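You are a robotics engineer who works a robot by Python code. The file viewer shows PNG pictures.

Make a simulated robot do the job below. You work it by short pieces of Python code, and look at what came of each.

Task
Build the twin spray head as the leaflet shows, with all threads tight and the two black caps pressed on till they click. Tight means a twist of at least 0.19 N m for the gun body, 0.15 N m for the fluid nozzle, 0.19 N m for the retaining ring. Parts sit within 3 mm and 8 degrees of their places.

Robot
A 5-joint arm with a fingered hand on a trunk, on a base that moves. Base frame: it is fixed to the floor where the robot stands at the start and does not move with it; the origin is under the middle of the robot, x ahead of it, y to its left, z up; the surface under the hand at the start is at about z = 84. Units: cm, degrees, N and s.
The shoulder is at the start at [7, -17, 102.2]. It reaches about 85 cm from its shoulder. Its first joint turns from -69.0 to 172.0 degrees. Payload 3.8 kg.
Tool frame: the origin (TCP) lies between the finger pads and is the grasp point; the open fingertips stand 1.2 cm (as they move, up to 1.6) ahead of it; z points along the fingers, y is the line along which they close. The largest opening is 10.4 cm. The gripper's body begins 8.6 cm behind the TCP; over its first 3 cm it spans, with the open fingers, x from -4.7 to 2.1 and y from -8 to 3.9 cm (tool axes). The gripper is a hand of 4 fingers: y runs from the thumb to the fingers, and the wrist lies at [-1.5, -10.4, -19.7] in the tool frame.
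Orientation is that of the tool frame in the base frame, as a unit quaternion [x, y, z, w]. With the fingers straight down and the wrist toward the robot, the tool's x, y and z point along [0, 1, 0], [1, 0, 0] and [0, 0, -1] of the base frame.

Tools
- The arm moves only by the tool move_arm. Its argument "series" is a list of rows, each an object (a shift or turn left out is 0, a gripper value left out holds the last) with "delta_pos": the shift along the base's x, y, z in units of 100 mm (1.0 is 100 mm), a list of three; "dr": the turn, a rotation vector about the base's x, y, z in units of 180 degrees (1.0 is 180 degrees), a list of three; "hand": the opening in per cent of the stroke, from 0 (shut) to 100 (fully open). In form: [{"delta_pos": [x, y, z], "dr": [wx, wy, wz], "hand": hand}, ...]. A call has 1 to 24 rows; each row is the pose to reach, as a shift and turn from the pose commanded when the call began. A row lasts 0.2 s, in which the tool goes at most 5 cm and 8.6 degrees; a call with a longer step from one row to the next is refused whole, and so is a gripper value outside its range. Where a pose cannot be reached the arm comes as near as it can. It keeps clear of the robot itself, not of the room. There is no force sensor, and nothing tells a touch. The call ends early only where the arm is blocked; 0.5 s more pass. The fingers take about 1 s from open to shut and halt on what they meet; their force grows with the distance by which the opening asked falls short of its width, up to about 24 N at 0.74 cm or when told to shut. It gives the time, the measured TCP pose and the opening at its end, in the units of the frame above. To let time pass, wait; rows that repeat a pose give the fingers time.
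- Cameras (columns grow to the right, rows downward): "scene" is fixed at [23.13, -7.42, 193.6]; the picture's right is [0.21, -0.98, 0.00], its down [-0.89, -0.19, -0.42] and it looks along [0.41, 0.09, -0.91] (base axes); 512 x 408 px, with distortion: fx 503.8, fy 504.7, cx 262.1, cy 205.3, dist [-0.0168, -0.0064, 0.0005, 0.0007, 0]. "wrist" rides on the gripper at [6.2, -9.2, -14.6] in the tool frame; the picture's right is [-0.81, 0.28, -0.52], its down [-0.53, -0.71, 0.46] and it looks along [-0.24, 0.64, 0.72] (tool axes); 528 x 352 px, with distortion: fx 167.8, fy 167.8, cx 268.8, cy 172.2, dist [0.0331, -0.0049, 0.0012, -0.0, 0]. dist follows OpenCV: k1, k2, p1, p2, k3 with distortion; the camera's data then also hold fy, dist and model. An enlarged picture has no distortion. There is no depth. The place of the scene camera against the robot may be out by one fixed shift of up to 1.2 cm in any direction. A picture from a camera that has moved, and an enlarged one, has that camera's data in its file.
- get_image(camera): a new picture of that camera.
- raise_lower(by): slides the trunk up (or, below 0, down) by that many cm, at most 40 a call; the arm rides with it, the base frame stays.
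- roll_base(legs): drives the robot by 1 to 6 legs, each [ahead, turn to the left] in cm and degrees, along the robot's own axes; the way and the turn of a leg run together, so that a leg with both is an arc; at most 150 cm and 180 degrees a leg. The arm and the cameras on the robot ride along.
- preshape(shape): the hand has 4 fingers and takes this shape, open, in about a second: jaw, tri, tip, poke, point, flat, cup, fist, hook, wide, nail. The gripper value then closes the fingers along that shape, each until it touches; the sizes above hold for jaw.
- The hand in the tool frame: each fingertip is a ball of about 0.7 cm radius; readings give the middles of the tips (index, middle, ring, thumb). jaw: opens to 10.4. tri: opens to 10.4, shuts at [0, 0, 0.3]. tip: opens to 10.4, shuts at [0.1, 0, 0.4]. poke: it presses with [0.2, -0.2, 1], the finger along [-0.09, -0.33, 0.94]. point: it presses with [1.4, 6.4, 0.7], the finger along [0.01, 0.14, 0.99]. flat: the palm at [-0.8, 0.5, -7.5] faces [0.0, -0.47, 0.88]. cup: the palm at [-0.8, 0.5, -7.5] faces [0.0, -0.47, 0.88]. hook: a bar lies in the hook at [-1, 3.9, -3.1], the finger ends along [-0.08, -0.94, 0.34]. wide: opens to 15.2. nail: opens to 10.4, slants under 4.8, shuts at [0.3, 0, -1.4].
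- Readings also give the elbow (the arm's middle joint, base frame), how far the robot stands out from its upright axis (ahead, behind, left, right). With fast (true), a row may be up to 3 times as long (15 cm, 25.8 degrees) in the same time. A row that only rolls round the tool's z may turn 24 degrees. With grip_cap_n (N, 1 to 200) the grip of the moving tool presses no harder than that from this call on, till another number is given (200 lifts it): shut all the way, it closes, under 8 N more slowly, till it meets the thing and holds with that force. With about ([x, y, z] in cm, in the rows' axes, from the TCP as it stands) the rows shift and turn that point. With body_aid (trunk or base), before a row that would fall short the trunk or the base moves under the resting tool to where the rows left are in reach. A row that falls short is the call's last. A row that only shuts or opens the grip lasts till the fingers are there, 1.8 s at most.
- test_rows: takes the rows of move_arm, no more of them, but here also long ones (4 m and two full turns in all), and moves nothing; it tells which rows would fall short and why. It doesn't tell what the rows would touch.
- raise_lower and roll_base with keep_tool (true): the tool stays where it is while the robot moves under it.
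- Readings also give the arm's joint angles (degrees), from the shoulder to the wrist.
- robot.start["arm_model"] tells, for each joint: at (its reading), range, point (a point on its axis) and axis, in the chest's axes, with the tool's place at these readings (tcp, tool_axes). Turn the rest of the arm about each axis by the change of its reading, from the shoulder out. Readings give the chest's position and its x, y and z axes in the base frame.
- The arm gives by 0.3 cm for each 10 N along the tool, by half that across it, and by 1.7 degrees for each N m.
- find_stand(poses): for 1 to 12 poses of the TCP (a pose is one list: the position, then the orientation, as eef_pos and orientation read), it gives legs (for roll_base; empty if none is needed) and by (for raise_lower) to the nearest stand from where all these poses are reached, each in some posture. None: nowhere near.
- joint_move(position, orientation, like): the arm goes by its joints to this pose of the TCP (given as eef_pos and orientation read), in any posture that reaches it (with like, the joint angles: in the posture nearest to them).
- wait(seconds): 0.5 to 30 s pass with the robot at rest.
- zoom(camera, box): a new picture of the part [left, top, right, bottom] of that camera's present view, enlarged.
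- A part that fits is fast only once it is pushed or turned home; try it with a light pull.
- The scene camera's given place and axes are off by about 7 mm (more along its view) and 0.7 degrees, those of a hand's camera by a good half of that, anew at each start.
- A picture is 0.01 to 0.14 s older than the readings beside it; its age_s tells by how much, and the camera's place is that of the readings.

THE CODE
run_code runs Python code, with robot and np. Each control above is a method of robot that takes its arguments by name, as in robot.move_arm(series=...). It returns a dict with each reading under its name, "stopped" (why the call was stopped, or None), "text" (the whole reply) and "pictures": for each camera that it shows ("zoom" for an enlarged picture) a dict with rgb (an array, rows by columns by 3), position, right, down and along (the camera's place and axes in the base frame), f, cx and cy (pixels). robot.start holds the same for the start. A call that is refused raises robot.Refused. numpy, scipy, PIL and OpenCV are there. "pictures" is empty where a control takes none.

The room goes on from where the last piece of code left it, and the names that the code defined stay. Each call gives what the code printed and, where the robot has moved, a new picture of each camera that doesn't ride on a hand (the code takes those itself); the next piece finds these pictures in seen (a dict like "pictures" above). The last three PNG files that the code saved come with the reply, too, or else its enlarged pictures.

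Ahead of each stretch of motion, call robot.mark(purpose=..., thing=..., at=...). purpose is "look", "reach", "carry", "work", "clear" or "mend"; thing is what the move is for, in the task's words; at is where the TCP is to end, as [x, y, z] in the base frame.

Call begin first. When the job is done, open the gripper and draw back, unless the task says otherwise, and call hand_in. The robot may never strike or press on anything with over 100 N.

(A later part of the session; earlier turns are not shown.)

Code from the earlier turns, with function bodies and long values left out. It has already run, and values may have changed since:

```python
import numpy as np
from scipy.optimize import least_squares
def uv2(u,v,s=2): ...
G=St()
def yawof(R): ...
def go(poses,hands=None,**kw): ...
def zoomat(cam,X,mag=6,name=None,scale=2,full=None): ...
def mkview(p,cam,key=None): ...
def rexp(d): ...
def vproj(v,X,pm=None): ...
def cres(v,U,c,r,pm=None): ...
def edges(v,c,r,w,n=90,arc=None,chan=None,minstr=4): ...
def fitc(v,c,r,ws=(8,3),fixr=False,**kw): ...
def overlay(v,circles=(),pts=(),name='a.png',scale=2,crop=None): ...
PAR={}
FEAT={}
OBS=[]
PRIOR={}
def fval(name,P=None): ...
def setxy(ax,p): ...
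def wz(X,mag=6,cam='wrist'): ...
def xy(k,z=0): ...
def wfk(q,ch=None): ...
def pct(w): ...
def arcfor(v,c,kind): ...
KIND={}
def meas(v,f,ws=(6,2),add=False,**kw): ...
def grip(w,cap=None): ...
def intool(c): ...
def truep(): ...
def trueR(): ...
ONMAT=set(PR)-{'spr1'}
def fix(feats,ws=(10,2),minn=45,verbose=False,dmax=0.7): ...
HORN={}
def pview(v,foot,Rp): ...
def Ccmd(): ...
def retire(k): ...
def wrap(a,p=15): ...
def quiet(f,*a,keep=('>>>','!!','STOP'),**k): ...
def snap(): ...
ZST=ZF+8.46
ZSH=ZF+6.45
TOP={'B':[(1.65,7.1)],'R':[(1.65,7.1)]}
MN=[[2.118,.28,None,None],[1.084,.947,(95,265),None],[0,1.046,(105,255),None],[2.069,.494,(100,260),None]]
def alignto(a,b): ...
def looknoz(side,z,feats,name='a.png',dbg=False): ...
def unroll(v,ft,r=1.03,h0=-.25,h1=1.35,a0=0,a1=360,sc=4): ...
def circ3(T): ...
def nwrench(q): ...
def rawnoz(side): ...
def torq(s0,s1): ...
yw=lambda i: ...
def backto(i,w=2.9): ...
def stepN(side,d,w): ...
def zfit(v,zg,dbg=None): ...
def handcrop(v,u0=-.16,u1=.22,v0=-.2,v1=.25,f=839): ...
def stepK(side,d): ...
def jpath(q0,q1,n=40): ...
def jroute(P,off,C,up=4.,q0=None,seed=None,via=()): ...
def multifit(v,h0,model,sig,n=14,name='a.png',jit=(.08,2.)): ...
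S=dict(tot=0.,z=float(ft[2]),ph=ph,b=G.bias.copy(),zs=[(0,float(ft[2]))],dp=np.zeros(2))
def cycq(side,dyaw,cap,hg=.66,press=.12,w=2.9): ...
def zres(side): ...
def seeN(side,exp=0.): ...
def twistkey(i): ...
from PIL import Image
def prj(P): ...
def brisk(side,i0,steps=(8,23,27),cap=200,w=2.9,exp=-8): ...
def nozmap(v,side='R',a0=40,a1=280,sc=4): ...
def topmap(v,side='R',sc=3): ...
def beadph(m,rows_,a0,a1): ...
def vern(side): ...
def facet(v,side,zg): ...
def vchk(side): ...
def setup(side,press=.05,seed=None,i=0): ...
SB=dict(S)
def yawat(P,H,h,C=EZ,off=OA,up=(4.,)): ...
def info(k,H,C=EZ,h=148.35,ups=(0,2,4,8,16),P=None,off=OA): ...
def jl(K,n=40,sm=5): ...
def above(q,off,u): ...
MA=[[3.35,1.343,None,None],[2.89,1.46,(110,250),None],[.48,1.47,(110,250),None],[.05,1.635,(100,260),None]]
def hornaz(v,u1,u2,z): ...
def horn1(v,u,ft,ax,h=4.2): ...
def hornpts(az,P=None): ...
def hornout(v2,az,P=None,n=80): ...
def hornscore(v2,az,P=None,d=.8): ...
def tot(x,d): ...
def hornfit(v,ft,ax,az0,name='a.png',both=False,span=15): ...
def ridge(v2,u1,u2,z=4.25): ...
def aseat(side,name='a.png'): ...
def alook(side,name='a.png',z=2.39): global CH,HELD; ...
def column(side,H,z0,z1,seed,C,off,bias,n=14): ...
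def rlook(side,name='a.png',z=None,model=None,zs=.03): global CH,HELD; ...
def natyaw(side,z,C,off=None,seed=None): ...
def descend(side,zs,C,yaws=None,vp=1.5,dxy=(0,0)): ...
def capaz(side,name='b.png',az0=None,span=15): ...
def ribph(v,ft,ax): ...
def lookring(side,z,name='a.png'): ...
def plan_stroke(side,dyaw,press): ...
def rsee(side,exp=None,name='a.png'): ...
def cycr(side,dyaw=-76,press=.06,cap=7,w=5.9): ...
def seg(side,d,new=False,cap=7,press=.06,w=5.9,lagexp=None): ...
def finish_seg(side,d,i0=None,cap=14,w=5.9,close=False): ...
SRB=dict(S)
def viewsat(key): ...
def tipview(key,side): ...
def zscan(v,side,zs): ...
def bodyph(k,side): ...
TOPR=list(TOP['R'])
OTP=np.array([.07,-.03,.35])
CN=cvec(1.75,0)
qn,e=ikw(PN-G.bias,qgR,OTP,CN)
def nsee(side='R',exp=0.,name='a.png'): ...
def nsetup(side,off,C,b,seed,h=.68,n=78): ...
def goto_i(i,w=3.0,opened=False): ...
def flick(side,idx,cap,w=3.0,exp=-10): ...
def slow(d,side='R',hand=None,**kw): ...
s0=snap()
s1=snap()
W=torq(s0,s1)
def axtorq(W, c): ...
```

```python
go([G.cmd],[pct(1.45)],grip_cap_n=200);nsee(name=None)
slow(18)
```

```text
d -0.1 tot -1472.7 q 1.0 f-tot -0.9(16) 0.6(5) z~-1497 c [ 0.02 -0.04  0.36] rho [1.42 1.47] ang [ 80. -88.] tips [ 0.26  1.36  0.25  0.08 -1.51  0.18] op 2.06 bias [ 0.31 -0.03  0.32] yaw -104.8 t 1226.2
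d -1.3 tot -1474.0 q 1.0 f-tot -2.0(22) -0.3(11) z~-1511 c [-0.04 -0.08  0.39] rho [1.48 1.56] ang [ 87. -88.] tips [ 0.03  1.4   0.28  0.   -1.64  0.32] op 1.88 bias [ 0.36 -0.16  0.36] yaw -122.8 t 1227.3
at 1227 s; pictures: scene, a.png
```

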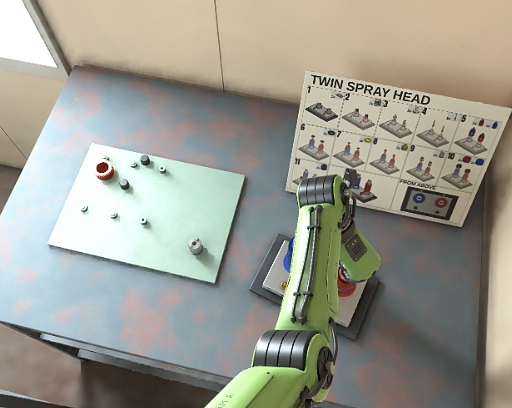

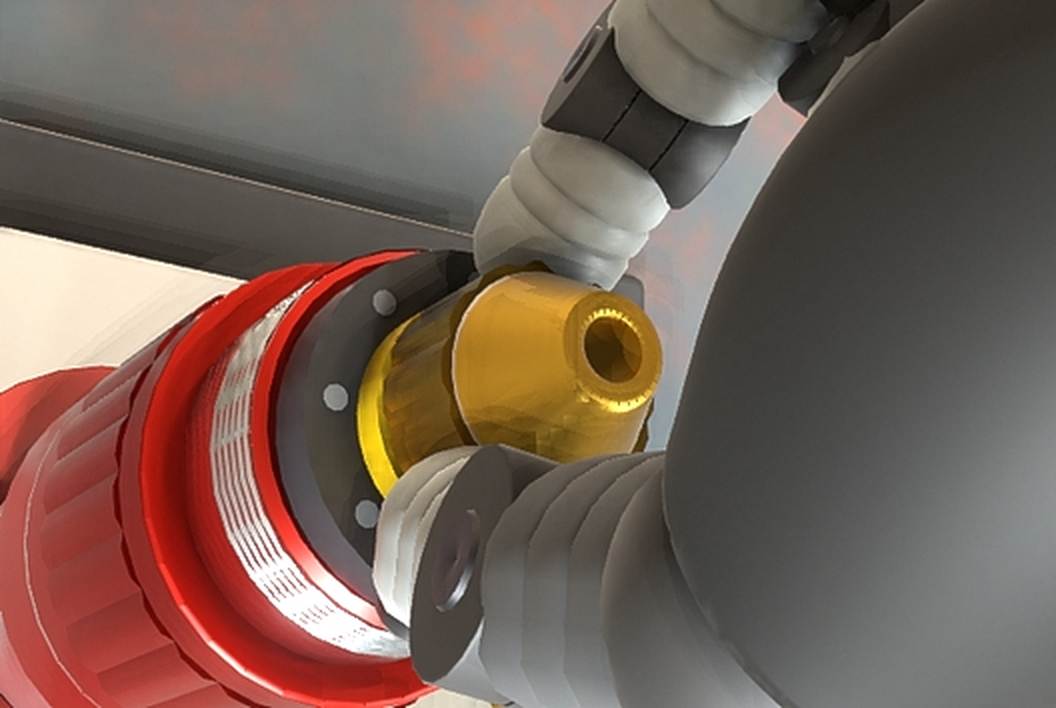

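```python
import inspect
print({k:(v if not hasattr(v,'shape') or np.size(v)<8 else v.shape) for k,v in S.items()})
```

```text
{'tot': -1474.0000000000002, 'z': 97.17, 'ph': 19.6, 'b': array([0.02, 0.1 , 0.24]), 'zs': [(0, 97.59680181903343), (np.float64(-63.60000000000001), 97.5411158843027), (np.float64(-133.8), 97.51831946745236), (np.float64(-189.8), 97.53806724407826), (np.float64(-259.0), 97.46955173993668), (np.float64(-325.5), 97.499472617051), (np.float64(-390.0), 97.47308035338887), (np.float64(-444.4), 97.42016206395567), (np.float64(-520.6999999999999), 97.44131390245266), (np.float64(-596.4), 97.37877002823312), (np.float64(-669.3), 97.42068369668279), (np.float64(-741.1999999999999), 97.36779460884686), (np.float64(-814.8), 97.35498558745674), (np.float64(-887.3), 97.32304008126643), (np.float64(-957.9), 97.30727943154018), (np.float64(-1030.8), 97.30771160256545), (np.float64(-1103.1), 97.25773573420985), (np.float64(-1173.8999999999999), 97.24634119401867), (np.float64(-1244.6), 97.22815315120404), (np.float64(-1317.3), 97.21280982727163), (np.float64(-1372.2), 97.18251874262613)], 'dp': array([0., 0.]), 'C': array([0.   , 0.031, 1.   ]), 'ze': 97.19280982727163, 'i': 50, 'y': np.float64(-98.72220651842319), 'slip': 0.0}
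at 1227 s; pictures: none, as the robot has not moved
```

```python
robot.mark(purpose='work',thing='fluid nozzle',at=list(map(float,wfk(G.twf[76])[0])))
goto_i(0); flick('R',(0,22,46,70,76),20)
```

```text
True dt 2.4 [ 1.2  0.3 -0.8  0.3  0. ]
NO DISC
at 1233 s; pictures: scene, 2767_zoom.png, 2768_zoom.png
```

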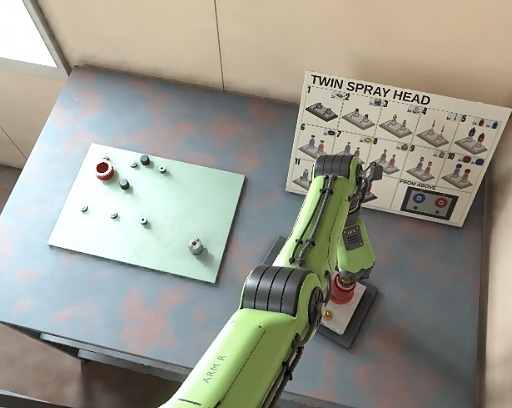

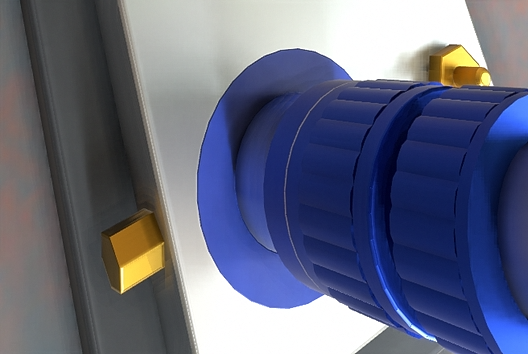

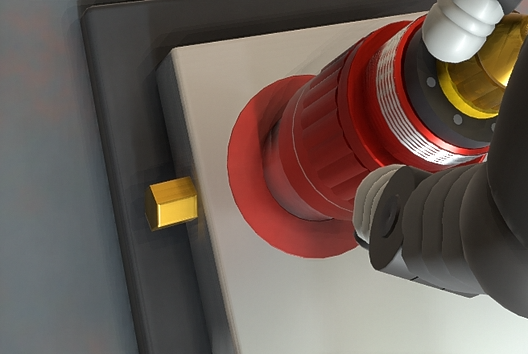

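```python
print(G.st['fingertips'],G.st['opening'],G.bias)
nsee('R',-10)
```

```text
[[0.21, 1.22, 0.01], [-0.78, -0.44, -4.83], [-2.67, -0.67, -5.61], [-0.12, -2.28, 0.2]] 2.59 [0.836 0.205 0.559]
NO DISC
at 1233 s; pictures: 2770_zoom.png, 2771_zoom.png
```

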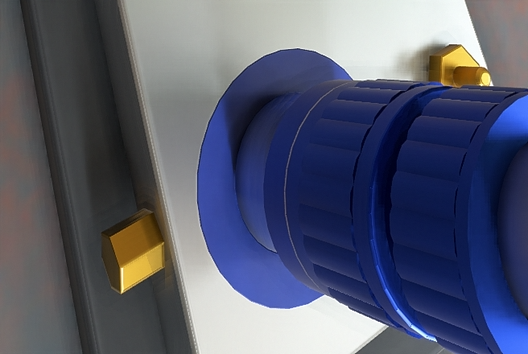

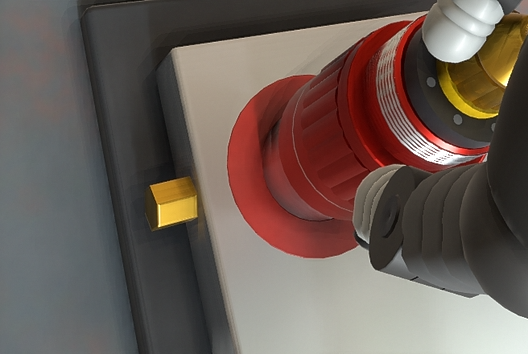

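```python
print(G.st['text'][:900])
v=wz(xy('R',98.),4);Image.fromarray(np.asarray(v['rgb']).astype('uint8')).resize((1056,708),Image.LANCZOS).save('a.png')
Image.fromarray(np.asarray(G.full['rgb']).astype('uint8')).resize((1056,704),Image.LANCZOS).save('b.png')
print(G.p-G.cmd[0], G.q-G.qc)
fix(['discB','discR'],verbose=True,dmax=2)
```

```text
time_s: 1232.6
eef_pos: [58.4, -17.04, 98.33]
orientation: [0.871, -0.491, 0.005, -0.009]
opening: 2.59
shape: tip
fingertips: [[0.21, 1.22, 0.01], [-0.78, -0.44, -4.83], [-2.67, -0.67, -5.61], [-0.12, -2.28, 0.2]]
joint angles: [42.9, 30.1, 0.0, 25.8, 0.0, -102.1, 141.3]
elbow: [40.0, -5.54, 128.69]
joints allow a turn about the tool's z of: [0.0, 0.0]
trunk travel left (down, up): [-93.6, 0.4]
robot x, y, heading: [1.09, 16.71, 19.5]
stands out: [58.3, 27.2, 30.9, 56.7]
chest position: [1.29, 16.7, 148.45]
chest axes: [[0.942, 0.3356, -0.0018], [-0.3356, 0.942, 0.0007], [0.002, -0.0001, 1.0]]
[0.825 0.113 0.457] [ 1.234  0.255 -0.804  0.295  0.04 ]
  discB [0.06 0.05] 0.005 8 0.32 NO
  discR [-0.2   0.02] 0.189 11 0.45 NO
fix [] no ['discB', 'discR']
bias [0.836 0.205 0.559] rot [ 0.31 -0.6  -0.32] q-qc [ 1.23  0.25 -0.8   0.29  0.04] vc [0. 0. 0.]
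at 1233 s; pictures: a.png, b.png
```

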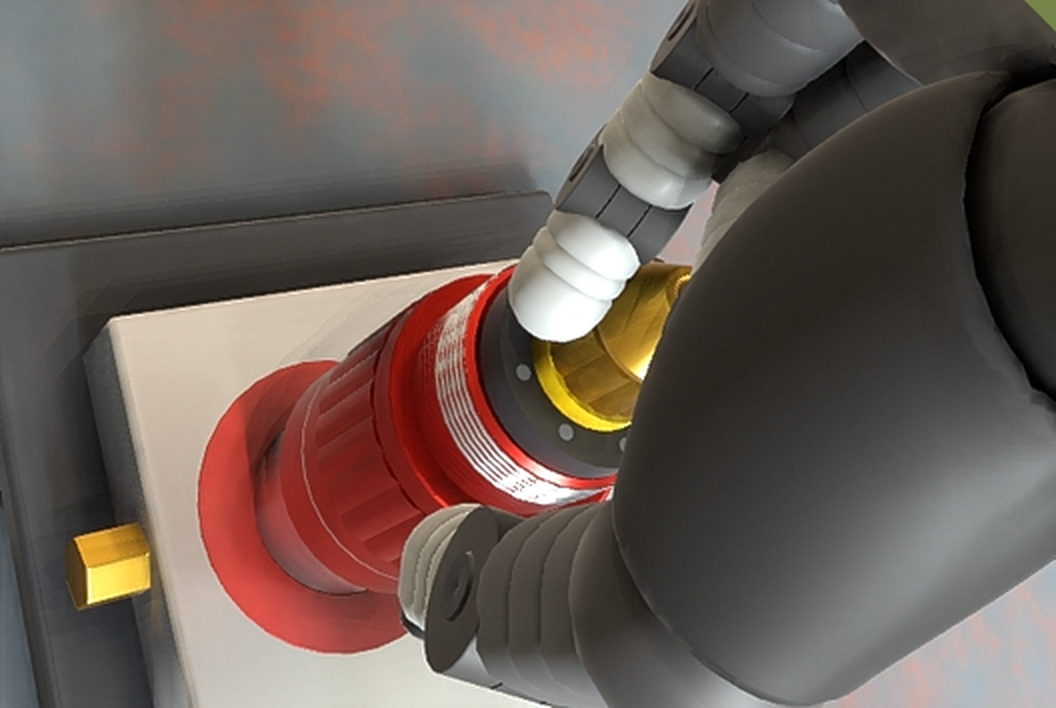

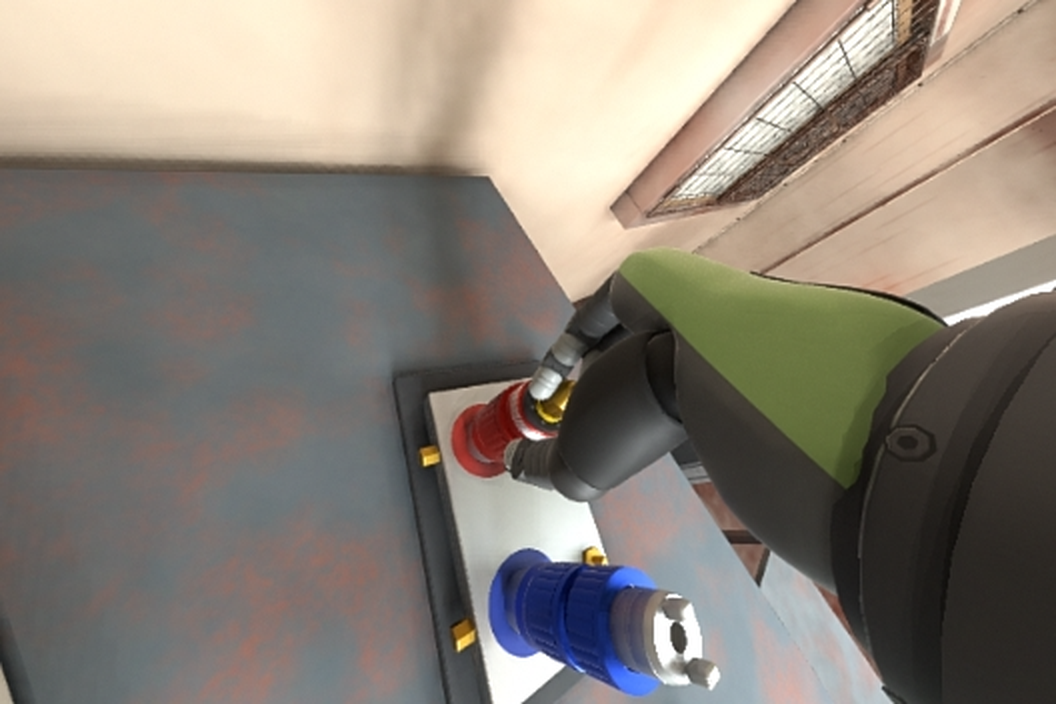

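```python
for l in G.log[-4:]: print(l['time_s'],l['eef_pos'],l['fingertips'],l['joint angles'],l['chest position'])
for f in ['discB','discR']:
    c,r=fval(f);v=wz(c,5)
    for ws in[(25,10,2),(40,10,2),(18,6,2)]:
        t=meas(v,f,ws=ws)
        if t: print(f,ws,t['d'].round(2),round(t['dr'],3),t['n'],round(t['rms'],2))
```

```text
1226.2 [57.88, -17.3, 98.17] [[0.26, 1.36, 0.25], [-0.83, -0.44, -5.3], [-2.45, -0.67, -6.13], [0.08, -1.51, 0.18]] [18.1, 32.5, 0.0, 66.8, 0.0, -100.4, 109.9] [1.1, 16.62, 148.3]
1227.3 [57.87, -17.42, 98.07] [[0.03, 1.4, 0.28], [-0.87, -0.31, -5.87], [-2.4, -0.5, -6.59], [0.0, -1.64, 0.32]] [25.8, 31.2, 0.0, 55.2, 0.0, -104.7, 122.8] [1.08, 16.63, 148.29]
1230.2 [57.9, -17.42, 98.18] [[-0.03, 2.2, 0.39], [-0.92, -0.43, -4.68], [-2.54, -0.68, -5.65], [0.04, -2.35, 0.33]] [6.8, 35.5, 0.0, 80.3, 0.0, -87.4, 88.3] [1.13, 16.61, 148.35]
1232.6 [58.4, -17.04, 98.33] [[0.21, 1.22, 0.01], [-0.78, -0.44, -4.83], [-2.67, -0.67, -5.61], [-0.12, -2.28, 0.2]] [42.9, 30.1, 0.0, 25.8, 0.0, -102.1, 141.3] [1.29, 16.7, 148.45]
discB (25, 10, 2) [-1.08  0.21] -0.002 70 0.28
discB (40, 10, 2) [-1.08  0.21] -0.001 68 0.27
discB (18, 6, 2) [0.08 0.41] -0.234 13 0.32
discR (25, 10, 2) [-0.41  0.  ] 0.049 12 0.39
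discR (40, 10, 2) [-0.03 -0.66] -1.265 18 0.44
discR (18, 6, 2) [-0.32  0.2 ] 0.018 11 0.42
at 1233 s; pictures: 2775_zoom.png, 2776_zoom.png
```

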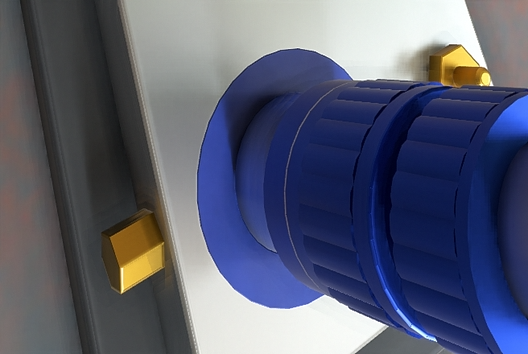

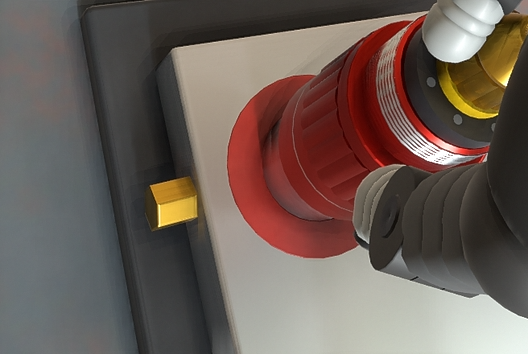

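```python
res={}
for f in ['discB','discR']:
    c,r=fval(f);v=wz(c,4);best=[]
    for dx in np.arange(-1.5,1.1,.25):
        for dy in np.arange(-1,1.1,.25):
            c1=c+[dx,dy,0]
            try: t=fitc(v,c1,r,ws=(6,2),arc=arcfor(v,c1,KIND.get(f)))
            except Exception: t=None
            if t and abs(t['r']-r)<.04: best.append((t['n'],round(t['rms'],2),(t['c']-c)[:2].round(2),round(t['r']-r,3)))
    best.sort(key=lambda x:-x[0]);print(f,best[:4]);res[f]=(v,c,r,best)
v,c,r,best=res['discR'];overlay(v,[(c,r)],name='a.png')
v=wz(xy('B',88.),2.5);overlay(v,[fval('discB'),fval('discR')],name='b.png')
print([k for k in FEAT])
```

```text
discB [(68, 0.26, array([-1.08,  0.19]), np.float64(-0.006)), (67, 0.23, array([-1.08,  0.2 ]), np.float64(-0.004)), (67, 0.22, array([-1.08,  0.2 ]), np.float64(-0.006)), (66, 0.2, array([-1.08,  0.2 ]), np.float64(-0.005))]
discR [(21, 0.46, array([-0.43,  1.14]), np.float64(-0.006)), (20, 0.45, array([-0.93,  0.63]), np.float64(0.022)), (18, 0.49, array([-0.94,  0.65]), np.float64(0.035)), (18, 0.44, array([-0.5 ,  1.04]), np.float64(-0.016))]
['c1', 'c2', 'c3', 'c4', 'k1', 'k3', 'k4', 'pinB', 'pinR', 'discB', 'discR', 'boreB', 'boreR', 'disc1O', 'disc2O', 'seal1O', 'seal2O', 'spr1T', 'spr2T', 'pis1T', 'pis2T', 'ndl1T', 'ndl2T', 'bodyRT', 'bodyBT', 'disc1T', 'disc2T', 'seal1T', 'seal2T', 'noz1T', 'noz2T', 'air1T', 'air2T', 'ringBT', 'ringRT', 'cap1T', 'cap2T', 'pegAT', 'pegBT', 'pegCT', 'pegDT', 'disc1D', 'disc2D', 'seal1B', 'seal2B', 'air1H', 'air2H', 'bodyRH', 'bodyBH', 'ringRI', 'ringBI', 'cap1C', 'cap2C', 'rimB', 'rimR', 'pis1F', 'pis1S', 'pis2F', 'pis2S', 'stemB', 'stemR', 'hold1', 'disc1T@disc1_old49', 'disc1D@disc1_old49', 'hold1O', 'hold2O', 'pegAC', 'pegBC', 'pegCC', 'pegDC', 'bodyBT@bodyB_old67', 'bodyBH@bodyB_old67',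 'discB@B_old120', 'boreB@B_old120', 'discR@R_old120', 'boreR@R_old120', 'pinB@pinB_old120', 'pinR@pinR_old120', 'c1@c1_old120', 'c2@c2_old120', 'c3@c3_old120', 'c4@c4_old120', 'k1@k1_old120', 'k3@k3_old120', 'k4@k4_old120', 'disc2T@disc2_old122', 'disc2D@disc2_old122', 'bodyRT@bodyR_old124', 'bodyRH@bodyR_old124', 'disc2D@disc2_old192', '_t', 'disc1D@disc1_old202', 'seal1T@seal1_old210', 'seal1O@seal1_old210', 'seal2T@seal2_old220', 'seal2O@seal2_old220', 'noz1H', 'noz1K', 'noz2H', 'noz2K', 'noz1B', 'noz2B', 'noz2H@noz2_old233', 'noz2K@noz2_old233', 'noz2B@noz2_old233', 'noz1H@noz1_old317', 'noz1K@noz1_old317', 'noz1B@noz1_old317', 'air1T@air1_old388', 'air1H@air1_old388', 'air2T@air2_old397', 'air2H@air2_old397', 'ringBT@ringB_old406', 'ringBI@ringB_old406']
at 1233 s; pictures: a.png, b.png
```

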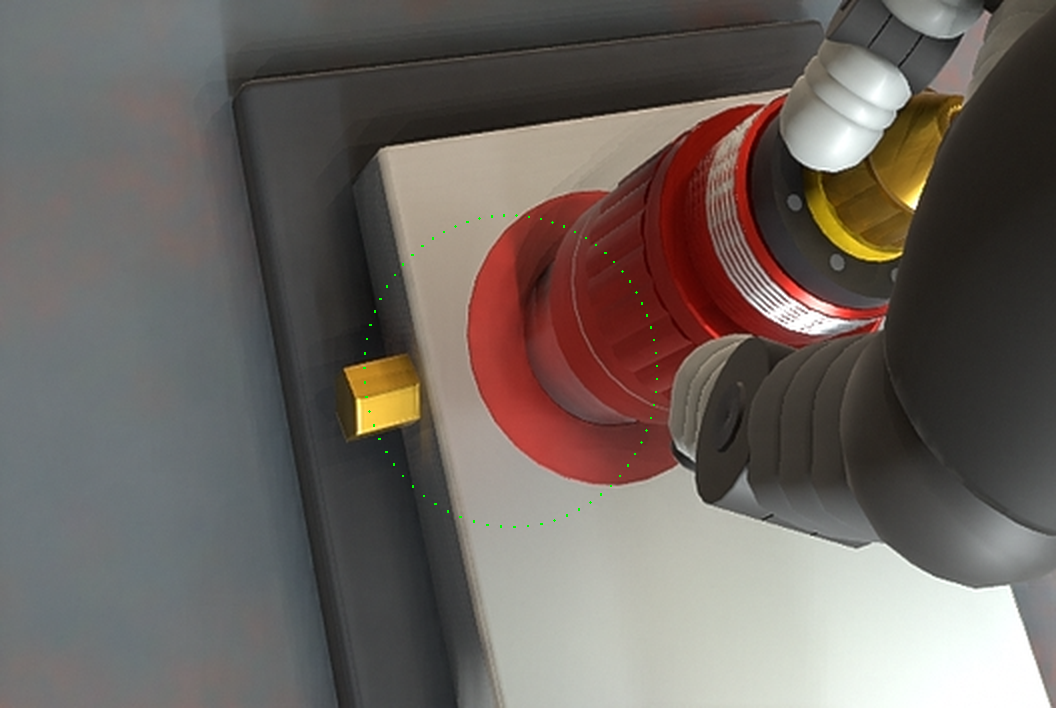

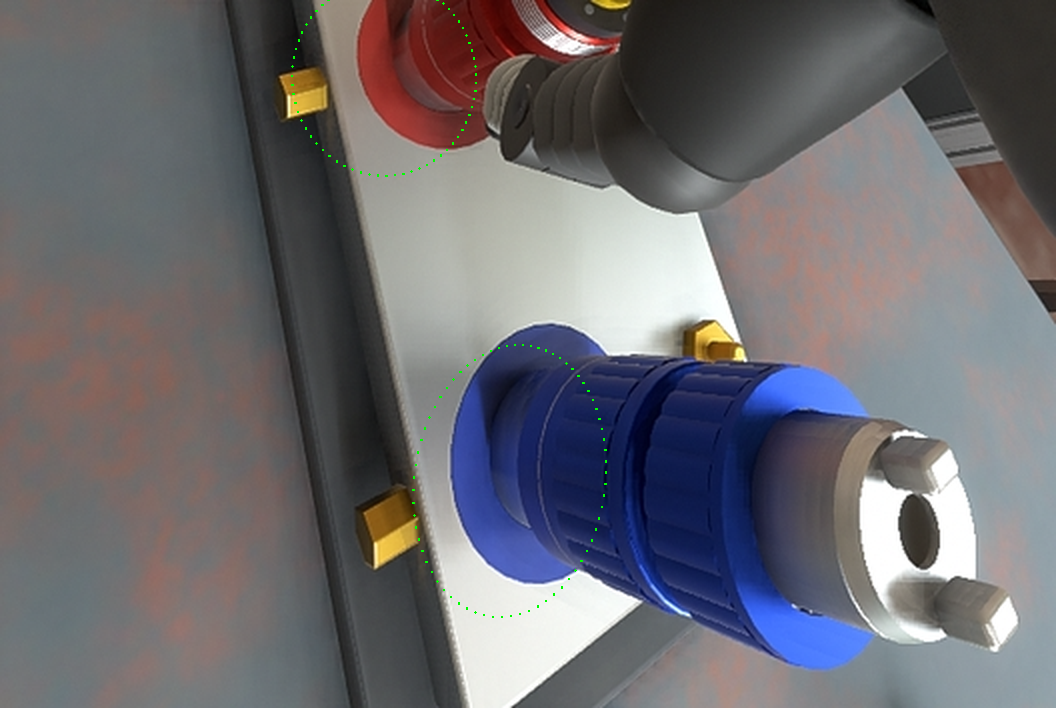

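```python
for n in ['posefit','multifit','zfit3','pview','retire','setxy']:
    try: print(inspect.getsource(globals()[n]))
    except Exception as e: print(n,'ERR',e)
for f in ['c1','c2','c3','c4','k1','k3','k4','pinB','pinR','discB','discR','rimB','rimR']: print(f,fval(f),FEAT[f])
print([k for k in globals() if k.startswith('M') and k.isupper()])
v=mkview(zoomat('scene',np.array([59.,-14,88]),4),'scene')
P=[vproj(v,fval(f)[0][None])[0] for f in ['c1','c2','c3','c4','k1','k3','k4','pinR']]
overlay(v,[fval('discR')],[np.array(P)],name='a.png')
```

```text
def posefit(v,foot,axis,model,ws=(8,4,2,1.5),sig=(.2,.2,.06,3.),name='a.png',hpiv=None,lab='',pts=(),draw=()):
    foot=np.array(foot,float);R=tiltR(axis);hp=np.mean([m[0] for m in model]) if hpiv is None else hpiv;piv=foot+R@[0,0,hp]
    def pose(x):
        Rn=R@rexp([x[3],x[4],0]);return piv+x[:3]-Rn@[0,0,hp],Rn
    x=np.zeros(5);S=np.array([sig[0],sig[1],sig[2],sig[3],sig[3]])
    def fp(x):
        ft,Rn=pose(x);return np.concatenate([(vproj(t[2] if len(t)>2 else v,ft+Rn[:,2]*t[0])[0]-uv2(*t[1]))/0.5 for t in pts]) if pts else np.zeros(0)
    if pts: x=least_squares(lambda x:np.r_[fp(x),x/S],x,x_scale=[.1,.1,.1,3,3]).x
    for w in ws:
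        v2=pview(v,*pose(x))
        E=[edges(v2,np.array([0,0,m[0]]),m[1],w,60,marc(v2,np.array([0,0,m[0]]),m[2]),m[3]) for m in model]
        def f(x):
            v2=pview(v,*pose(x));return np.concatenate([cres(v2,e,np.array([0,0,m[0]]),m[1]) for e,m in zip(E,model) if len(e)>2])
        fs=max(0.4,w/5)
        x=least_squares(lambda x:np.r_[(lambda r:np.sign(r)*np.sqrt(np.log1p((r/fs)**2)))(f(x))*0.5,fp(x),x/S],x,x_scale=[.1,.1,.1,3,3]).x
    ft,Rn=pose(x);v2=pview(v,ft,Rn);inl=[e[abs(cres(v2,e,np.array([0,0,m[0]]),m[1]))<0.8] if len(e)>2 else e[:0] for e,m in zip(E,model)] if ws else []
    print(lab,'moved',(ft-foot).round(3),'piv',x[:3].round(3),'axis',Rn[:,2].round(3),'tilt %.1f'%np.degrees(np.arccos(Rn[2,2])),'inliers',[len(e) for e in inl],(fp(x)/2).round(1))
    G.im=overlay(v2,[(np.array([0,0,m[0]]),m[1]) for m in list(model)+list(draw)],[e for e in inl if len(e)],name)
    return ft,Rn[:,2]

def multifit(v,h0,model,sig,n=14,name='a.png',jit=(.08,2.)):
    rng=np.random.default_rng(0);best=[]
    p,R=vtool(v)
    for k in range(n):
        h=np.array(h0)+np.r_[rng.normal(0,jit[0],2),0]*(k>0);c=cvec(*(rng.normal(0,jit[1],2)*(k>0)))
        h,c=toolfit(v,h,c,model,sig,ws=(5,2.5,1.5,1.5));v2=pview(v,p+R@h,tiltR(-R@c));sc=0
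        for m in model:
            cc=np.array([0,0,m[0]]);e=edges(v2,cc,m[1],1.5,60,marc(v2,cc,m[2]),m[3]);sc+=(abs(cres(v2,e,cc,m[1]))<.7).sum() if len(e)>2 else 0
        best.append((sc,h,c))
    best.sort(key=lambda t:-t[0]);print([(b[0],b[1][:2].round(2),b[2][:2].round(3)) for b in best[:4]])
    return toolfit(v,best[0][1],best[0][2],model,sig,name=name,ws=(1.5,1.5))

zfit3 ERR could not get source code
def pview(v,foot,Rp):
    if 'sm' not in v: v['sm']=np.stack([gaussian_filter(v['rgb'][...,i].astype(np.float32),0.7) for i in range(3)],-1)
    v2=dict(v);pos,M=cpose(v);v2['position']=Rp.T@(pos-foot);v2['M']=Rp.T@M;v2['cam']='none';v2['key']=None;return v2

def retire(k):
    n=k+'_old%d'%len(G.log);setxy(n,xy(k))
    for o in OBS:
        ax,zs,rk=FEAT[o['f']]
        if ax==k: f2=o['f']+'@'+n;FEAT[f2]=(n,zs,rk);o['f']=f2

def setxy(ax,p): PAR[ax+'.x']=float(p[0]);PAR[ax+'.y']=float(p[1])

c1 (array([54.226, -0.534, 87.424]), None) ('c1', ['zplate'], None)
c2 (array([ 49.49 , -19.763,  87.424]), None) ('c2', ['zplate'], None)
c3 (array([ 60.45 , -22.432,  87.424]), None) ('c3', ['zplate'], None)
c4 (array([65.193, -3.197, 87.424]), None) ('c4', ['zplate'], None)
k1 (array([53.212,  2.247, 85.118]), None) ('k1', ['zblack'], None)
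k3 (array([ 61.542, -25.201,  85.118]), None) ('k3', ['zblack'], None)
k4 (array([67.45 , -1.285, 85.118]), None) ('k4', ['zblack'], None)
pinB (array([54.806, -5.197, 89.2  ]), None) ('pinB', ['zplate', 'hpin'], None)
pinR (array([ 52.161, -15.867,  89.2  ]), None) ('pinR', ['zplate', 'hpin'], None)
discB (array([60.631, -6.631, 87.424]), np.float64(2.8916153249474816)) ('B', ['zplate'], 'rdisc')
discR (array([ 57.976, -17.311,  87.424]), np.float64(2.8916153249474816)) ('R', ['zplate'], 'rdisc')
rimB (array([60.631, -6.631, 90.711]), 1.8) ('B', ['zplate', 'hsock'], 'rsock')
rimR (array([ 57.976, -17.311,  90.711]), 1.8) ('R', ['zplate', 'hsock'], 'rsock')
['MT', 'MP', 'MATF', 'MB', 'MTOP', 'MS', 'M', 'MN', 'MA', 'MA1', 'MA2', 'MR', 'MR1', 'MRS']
at 1233 s; pictures: a.png
```

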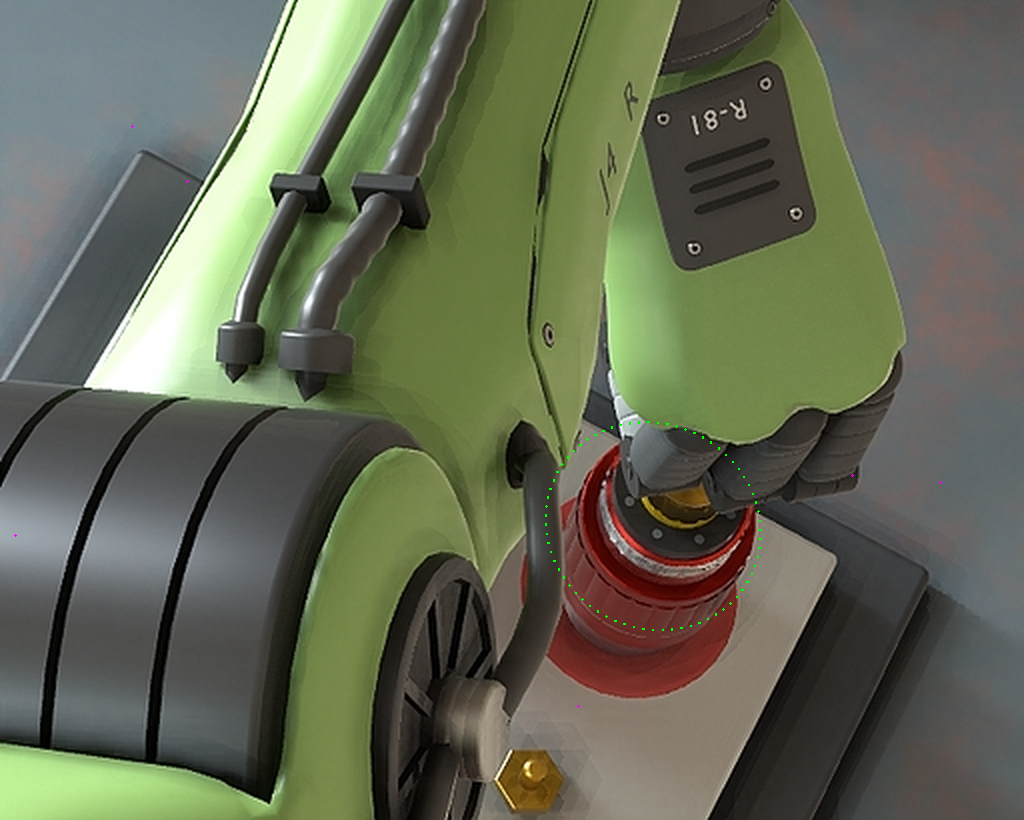

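```python
vs=v
vR=res['discR'][0];vB=res['discB'][0];vW=wz(xy('B',88.),2.5)
c0=(xy('B',87.424)+xy('R',87.424))/2
def T6(x,P): return (np.atleast_2d(P)-c0)@rexp(x[3:]).T+c0+x[:3]
PT=[(vs,'k4',(142,151)),(vs,'c3',(836,558)),(vs,'k3',(929,574)),(vs,'pinR',(534,768)),(vR,'c3',(383,148)),(vR,'k3',(236,90))]
def fpt(x): return np.concatenate([vproj(v_,T6(x,fval(f)[0]))[0]-uv2(*u) for v_,f,u in PT])
x=least_squares(lambda x:np.r_[fpt(x),x[2]*100,x[3:5]*100],np.zeros(6)).x;print(x.round(2),fpt(x).round(1))
for ws in(8,3,2):
    EE=[]
    for v_,f in[(vR,'discR'),(vB,'discB'),(vW,'discB'),(vs,'discR')]:
        c,r=fval(f);v2=pview(v_,T6(x,c)[0],rexp(x[3:]));e=edges(v2,np.zeros(3),r,ws,90);EE.append((v_,f,e))
    def fe(x):
        o=[]
        for v_,f,e in EE:
            c,r=fval(f);v2=pview(v_,T6(x,c)[0],rexp(x[3:]));rr=cres(v2,e,np.zeros(3),r);o.append(np.sign(rr)*np.sqrt(np.log1p((rr/max(.4,ws/5))**2))*.5)
        return np.concatenate(o)
    x=least_squares(lambda x:np.r_[fpt(x)/1.5,fe(x),x[2]/.3,x[3:5]/3],x).x;print(ws,x.round(2),fpt(x).round(1))
XB=x
for s in 'BR': print(s,T6(x,xy(s,87.424))[0].round(2),T6(x,xy(s,97.85))[0].round(2),intool(T6(x,xy(s,97.85))[0]).round(2))
v2=pview(vR,T6(x,xy('R',87.424))[0],rexp(x[3:]))
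overlay(v2,[(np.zeros(3),2.89),(np.array([0,0,ZSH-87.424]),1.7),(np.array([0,0,97.19-87.424]),.8),(np.array([0,0,99.3-87.424]),.45)],name='a.png')
v2=pview(vW,T6(x,xy('B',87.424))[0],rexp(x[3:]))
overlay(v2,[(np.zeros(3),2.89)]+[(np.array([0,0,96.83-87.424+m[0]]),m[1]) for m in MA],name='b.png')
print(MN,MA,truep())
```

```text
[-1.49  0.26 -0.    0.   -0.   -4.5 ] [ 0.   0.1 -0.3 -1.3 -1.2 -2.4  1.3 -0.4 -0.9 -0.   3.1 -2.1]
8 [-1.5   0.3  -0.01  0.15 -0.42 -4.58] [-0.4 -0.9 -1.1 -0.9 -2.1 -2.3  0.2  0.2 -0.1  0.8  3.7 -1.1]
3 [-1.51  0.31 -0.01  0.03 -0.3  -4.6 ] [-0.5 -0.6 -1.3 -1.  -2.1 -2.2 -0.1  0.1  0.3  0.8  4.2 -1.3]
2 [-1.51  0.32 -0.01  0.03 -0.17 -4.6 ] [-0.6 -0.3 -1.3 -0.9 -2.2 -2.1 -0.2 -0.1  0.4  0.9  4.5 -1.2]
B [59.55 -6.44 87.42] [59.52 -6.44 97.85] [-8.42 -6.37  0.71]
R [ 56.04 -16.87  87.41] [ 56.01 -16.87  97.83] [-1.3   2.03  0.56]
[[2.118, 0.28, None, None], [1.084, 0.947, (95, 265), None], [0, 1.046, (105, 255), None], [2.069, 0.494, (100, 260), None]] [[3.35, 1.343, None, None], [2.89, 1.46, (110, 250), None], [0.48, 1.47, (110, 250), None], [0.05, 1.635, (100, 260), None]] [ 58.411 -16.947  98.431]
at 1233 s; pictures: a.png, b.png
```

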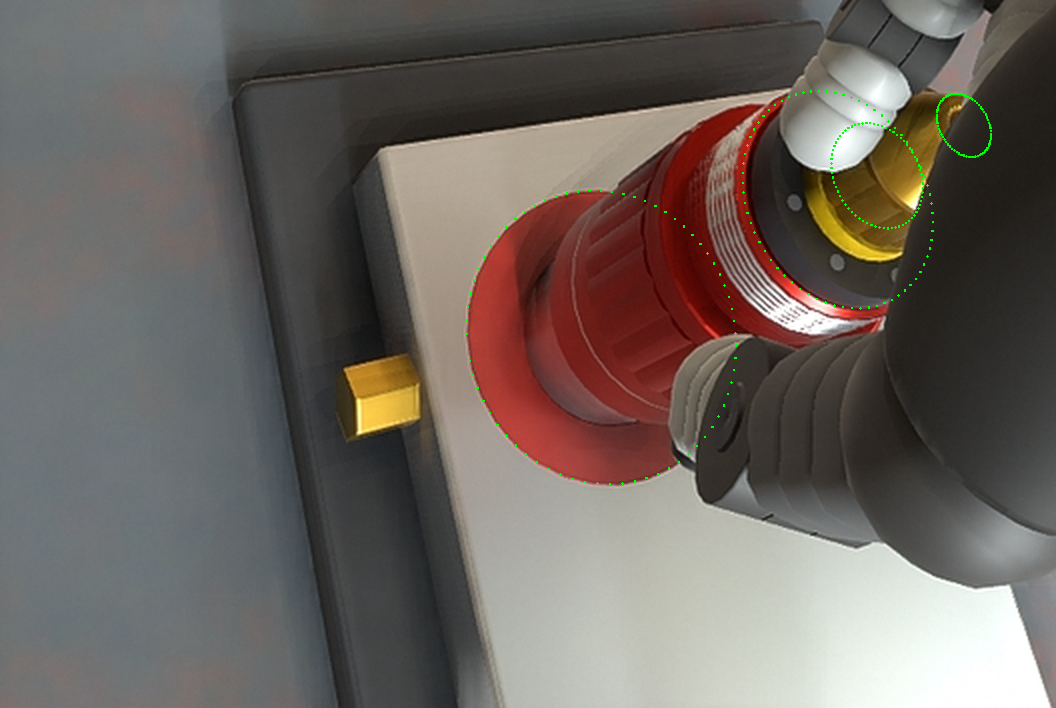

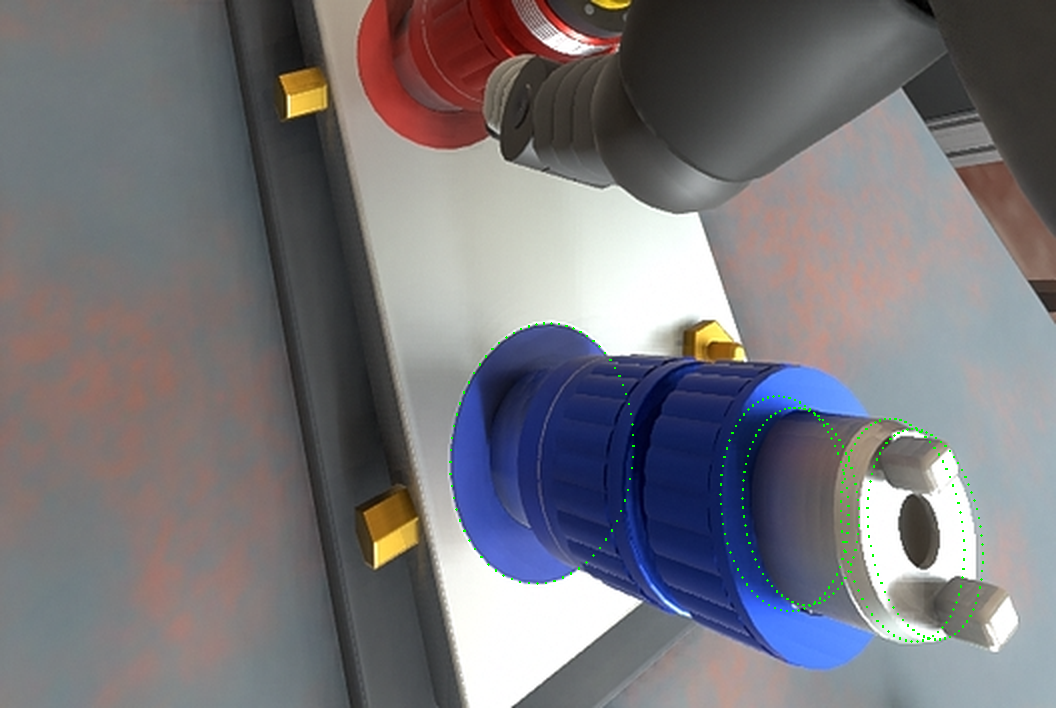

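```python
NB=['B','R','pinB','pinR','c1','c2','c3','c4','k1','k3','k4']
print({k:v for k,v in PRIOR.items() if k.split('.')[0] in NB})
print([k for k in PAR if k.endswith('.x') and 'old' not in k])
print(TOP,TOPR,HORN,ONMAT,bodyph)
o=(xy('B_old120')+xy('R_old120'))/2;d0=xy('R_old120')-xy('B_old120')
n_=T6(np.r_[XB[:2],0,0,0,XB[5]],[xy('B',87.424),xy('R',87.424)]);d1=n_[1]-n_[0]
print('total shift of the sockets middle',n_.mean(0)[:2]-o[:2],np.degrees(np.arctan2(d1[1],d1[0])-np.arctan2(d0[1],d0[0])))
```

```text
{'B.x': (np.float64(60.634875320115675), 0.02), 'B.y': (np.float64(-6.641480826902321), 0.02), 'R.x': (np.float64(57.99219362239428), 0.02), 'R.y': (np.float64(-17.319260679972043), 0.02), 'pinB.x': (np.float64(54.80638092759192), 0.02), 'pinB.y': (np.float64(-5.196923858812352), 0.02), 'pinR.x': (np.float64(52.16104725882516), 0.02), 'pinR.y': (np.float64(-15.866719479879963), 0.02), 'c1.x': (np.float64(54.22550185152104), 0.02), 'c1.y': (np.float64(-0.5342243257781725), 0.02), 'c2.x': (np.float64(49.490209693844974), 0.02), 'c2.y': (np.float64(-19.762724583227065), 0.02), 'c3.x': (np.float64(60.45008447559211), 0.02), 'c3.y': (np.float64(-22.431965731269692), 0.02), 'c4.x': (np.float64(65.19261690261338), 0.02), 'c4.y': (np.float64(-3.197445369639361), 0.02), 'k1.x': (np.float64(53.21185727283681), 0.02), 'k1.y': (np.float64(2.2468182482608725), 0.02), 'k3.x': (np.float64(61.542244196717895), 0.02), 'k3.y': (np.float64(-25.200729502412777), 0.02), 'k4.x': (np.float64(67.45015773339148), 0.02), 'k4.y': (np.float64(-1.2853797894493866), 0.02)}
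['c1.x', 'c2.x', 'c3.x', 'c4.x', 'k1.x', 'k3.x', 'k4.x', 'pinB.x', 'pinR.x', 'B.x', 'R.x', 'spr1.x', 'spr2.x', 'pis1.x', 'pis2.x', 'ndl1.x', 'ndl2.x', 'bodyR.x', 'bodyB.x', 'disc1.x', 'disc2.x', 'seal1.x', 'seal2.x', 'noz1.x', 'noz2.x', 'air1.x', 'air2.x', 'ringB.x', 'ringR.x', 'cap1.x', 'cap2.x', 'pegA.x', 'pegB.x', 'pegC.x', 'pegD.x', '_t.x']
{'B': [(1.65, 7.1), (1.08, 8.5), (0.7, 9.2), (0.5, 9.55), (1.65, 7.6), (1.47, 10.45), (1.3, 11.4), (2.26, 7.9)], 'R': [(1.65, 7.1), (1.08, 8.5), (0.7, 9.2), (0.5, 9.55)]} [(1.65, 7.1), (1.08, 8.5), (0.7, 9.2), (0.5, 9.55), (1.65, 7.6), (1.47, 10.45), (1.3, 11.4)] {'air1': np.float64(151.6775180165429), 'air2': np.float64(-47.47320752035177)} {'pegA', 'pegD', 'pegC', 'air1', 'cap2', 'pegB', 'ringR', 'cap1'} <function bodyph at 0x7f35815c1120>
total shift of the sockets middle [-0.749 -0.328] -7.776368643512382
at 1233 s; pictures: none, as the robot has not moved
```

```python
def movebase(x):
    global c0
    c0=(xy('B',87.424)+xy('R',87.424))/2;x=np.r_[x[:2],0,0,0,x[5]]
    new={k:T6(x,xy(k,87.424))[0] for k in NB}
    for k in NB:
        retire(k);n=k+'_old%d'%len(G.log)
        for a in 'xy': PRIOR[n+'.'+a]=(PAR[n+'.'+a],.02)
        setxy(k,new[k]);PRIOR[k+'.x']=(new[k][0],.02);PRIOR[k+'.y']=(new[k][1],.02)
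    G.pax+=x[5];G.brot=getattr(G,'brot',0.)+x[5]
    for D in(S,SB,SRB): D['ph']+=x[5]
movebase(XB)
def nsee(side='R',exp=0.,name='a.png'):
    quiet(fix,['discB','discR']);vs=[o['v'] for o in OBS if o['f']=='disc'+side and o['v']['key']==len(G.log)]
    if not vs: print('NO DISC');return False
    v=vs[0];z,f1_,a1,f2_,a2,ph=facet(v,side,ZST-.99);d=wrap(ph[0]-S['ph']-exp,30)+exp;S['tot']+=d;S['ph']=ph[0]
    T=np.array(G.st['fingertips'])[[0,3] if G.st['shape']=='tip' else [0,1,3]];c=intool(xy(side,97.85))
    print('d %.1f tot %.1f'%(d,S['tot']),'q',ph[1],'f-tot %.1f(%.0f) %.1f(%.0f)'%(wrap(f1_-S['tot']-G.brot,11.25),a1,wrap(f2_-S['tot']-G.brot,11.25),a2),'z~%.0f'%((z+.585)*3600),'c',c.round(2),'rho',np.linalg.norm(T[:,:2]-c[:2],axis=1).round(2),'ang',np.degrees(np.arctan2(T[:,1]-c[1],T[:,0]-c[0])).round(),'tips',T.ravel(),'op',G.st['opening'],'bias',G.bias.round(2),'yaw %.1f'%yawof(trueR()),'t',G.st['time_s'])
    if name: Image.fromarray(np.asarray(wz(xy(side,98.),6)['rgb']).astype('uint8')).resize((1056,708),Image.LANCZOS).save(name)
    return True
fix(['discB','discR'],verbose=True)
S0=dict(S);nsee('R',-5);print(G.pax,xy('B'),xy('R'))
```

```text
  discB [0.   0.01] -0.001 66 0.22 ok
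  discR [-0.    0.01] -0.001 58 0.2 ok
fix [('discB', 0.2), ('discR', 0.2)] no []
bias [0.839 0.196 0.57 ] rot [ 0.3  -0.6  -0.32] q-qc [ 1.23  0.25 -0.8   0.29  0.04] vc [ 0.   -0.01  0.01]
d -1.0 tot -1475.0 q 1.0 f-tot -1.5(10) -3.4(0) z~-1446 c [-1.3   2.    0.56] rho [1.7  4.44] ang [-27. -75.] tips [ 0.21  1.22  0.01 -0.12 -2.28  0.2 ] op 2.59 bias [0.84 0.19 0.57] yaw -148.9 t 1232.6
-108.50474287587826 [59.548 -6.437  0.   ] [ 56.042 -16.869   0.   ]
at 1233 s; pictures: a.png
```

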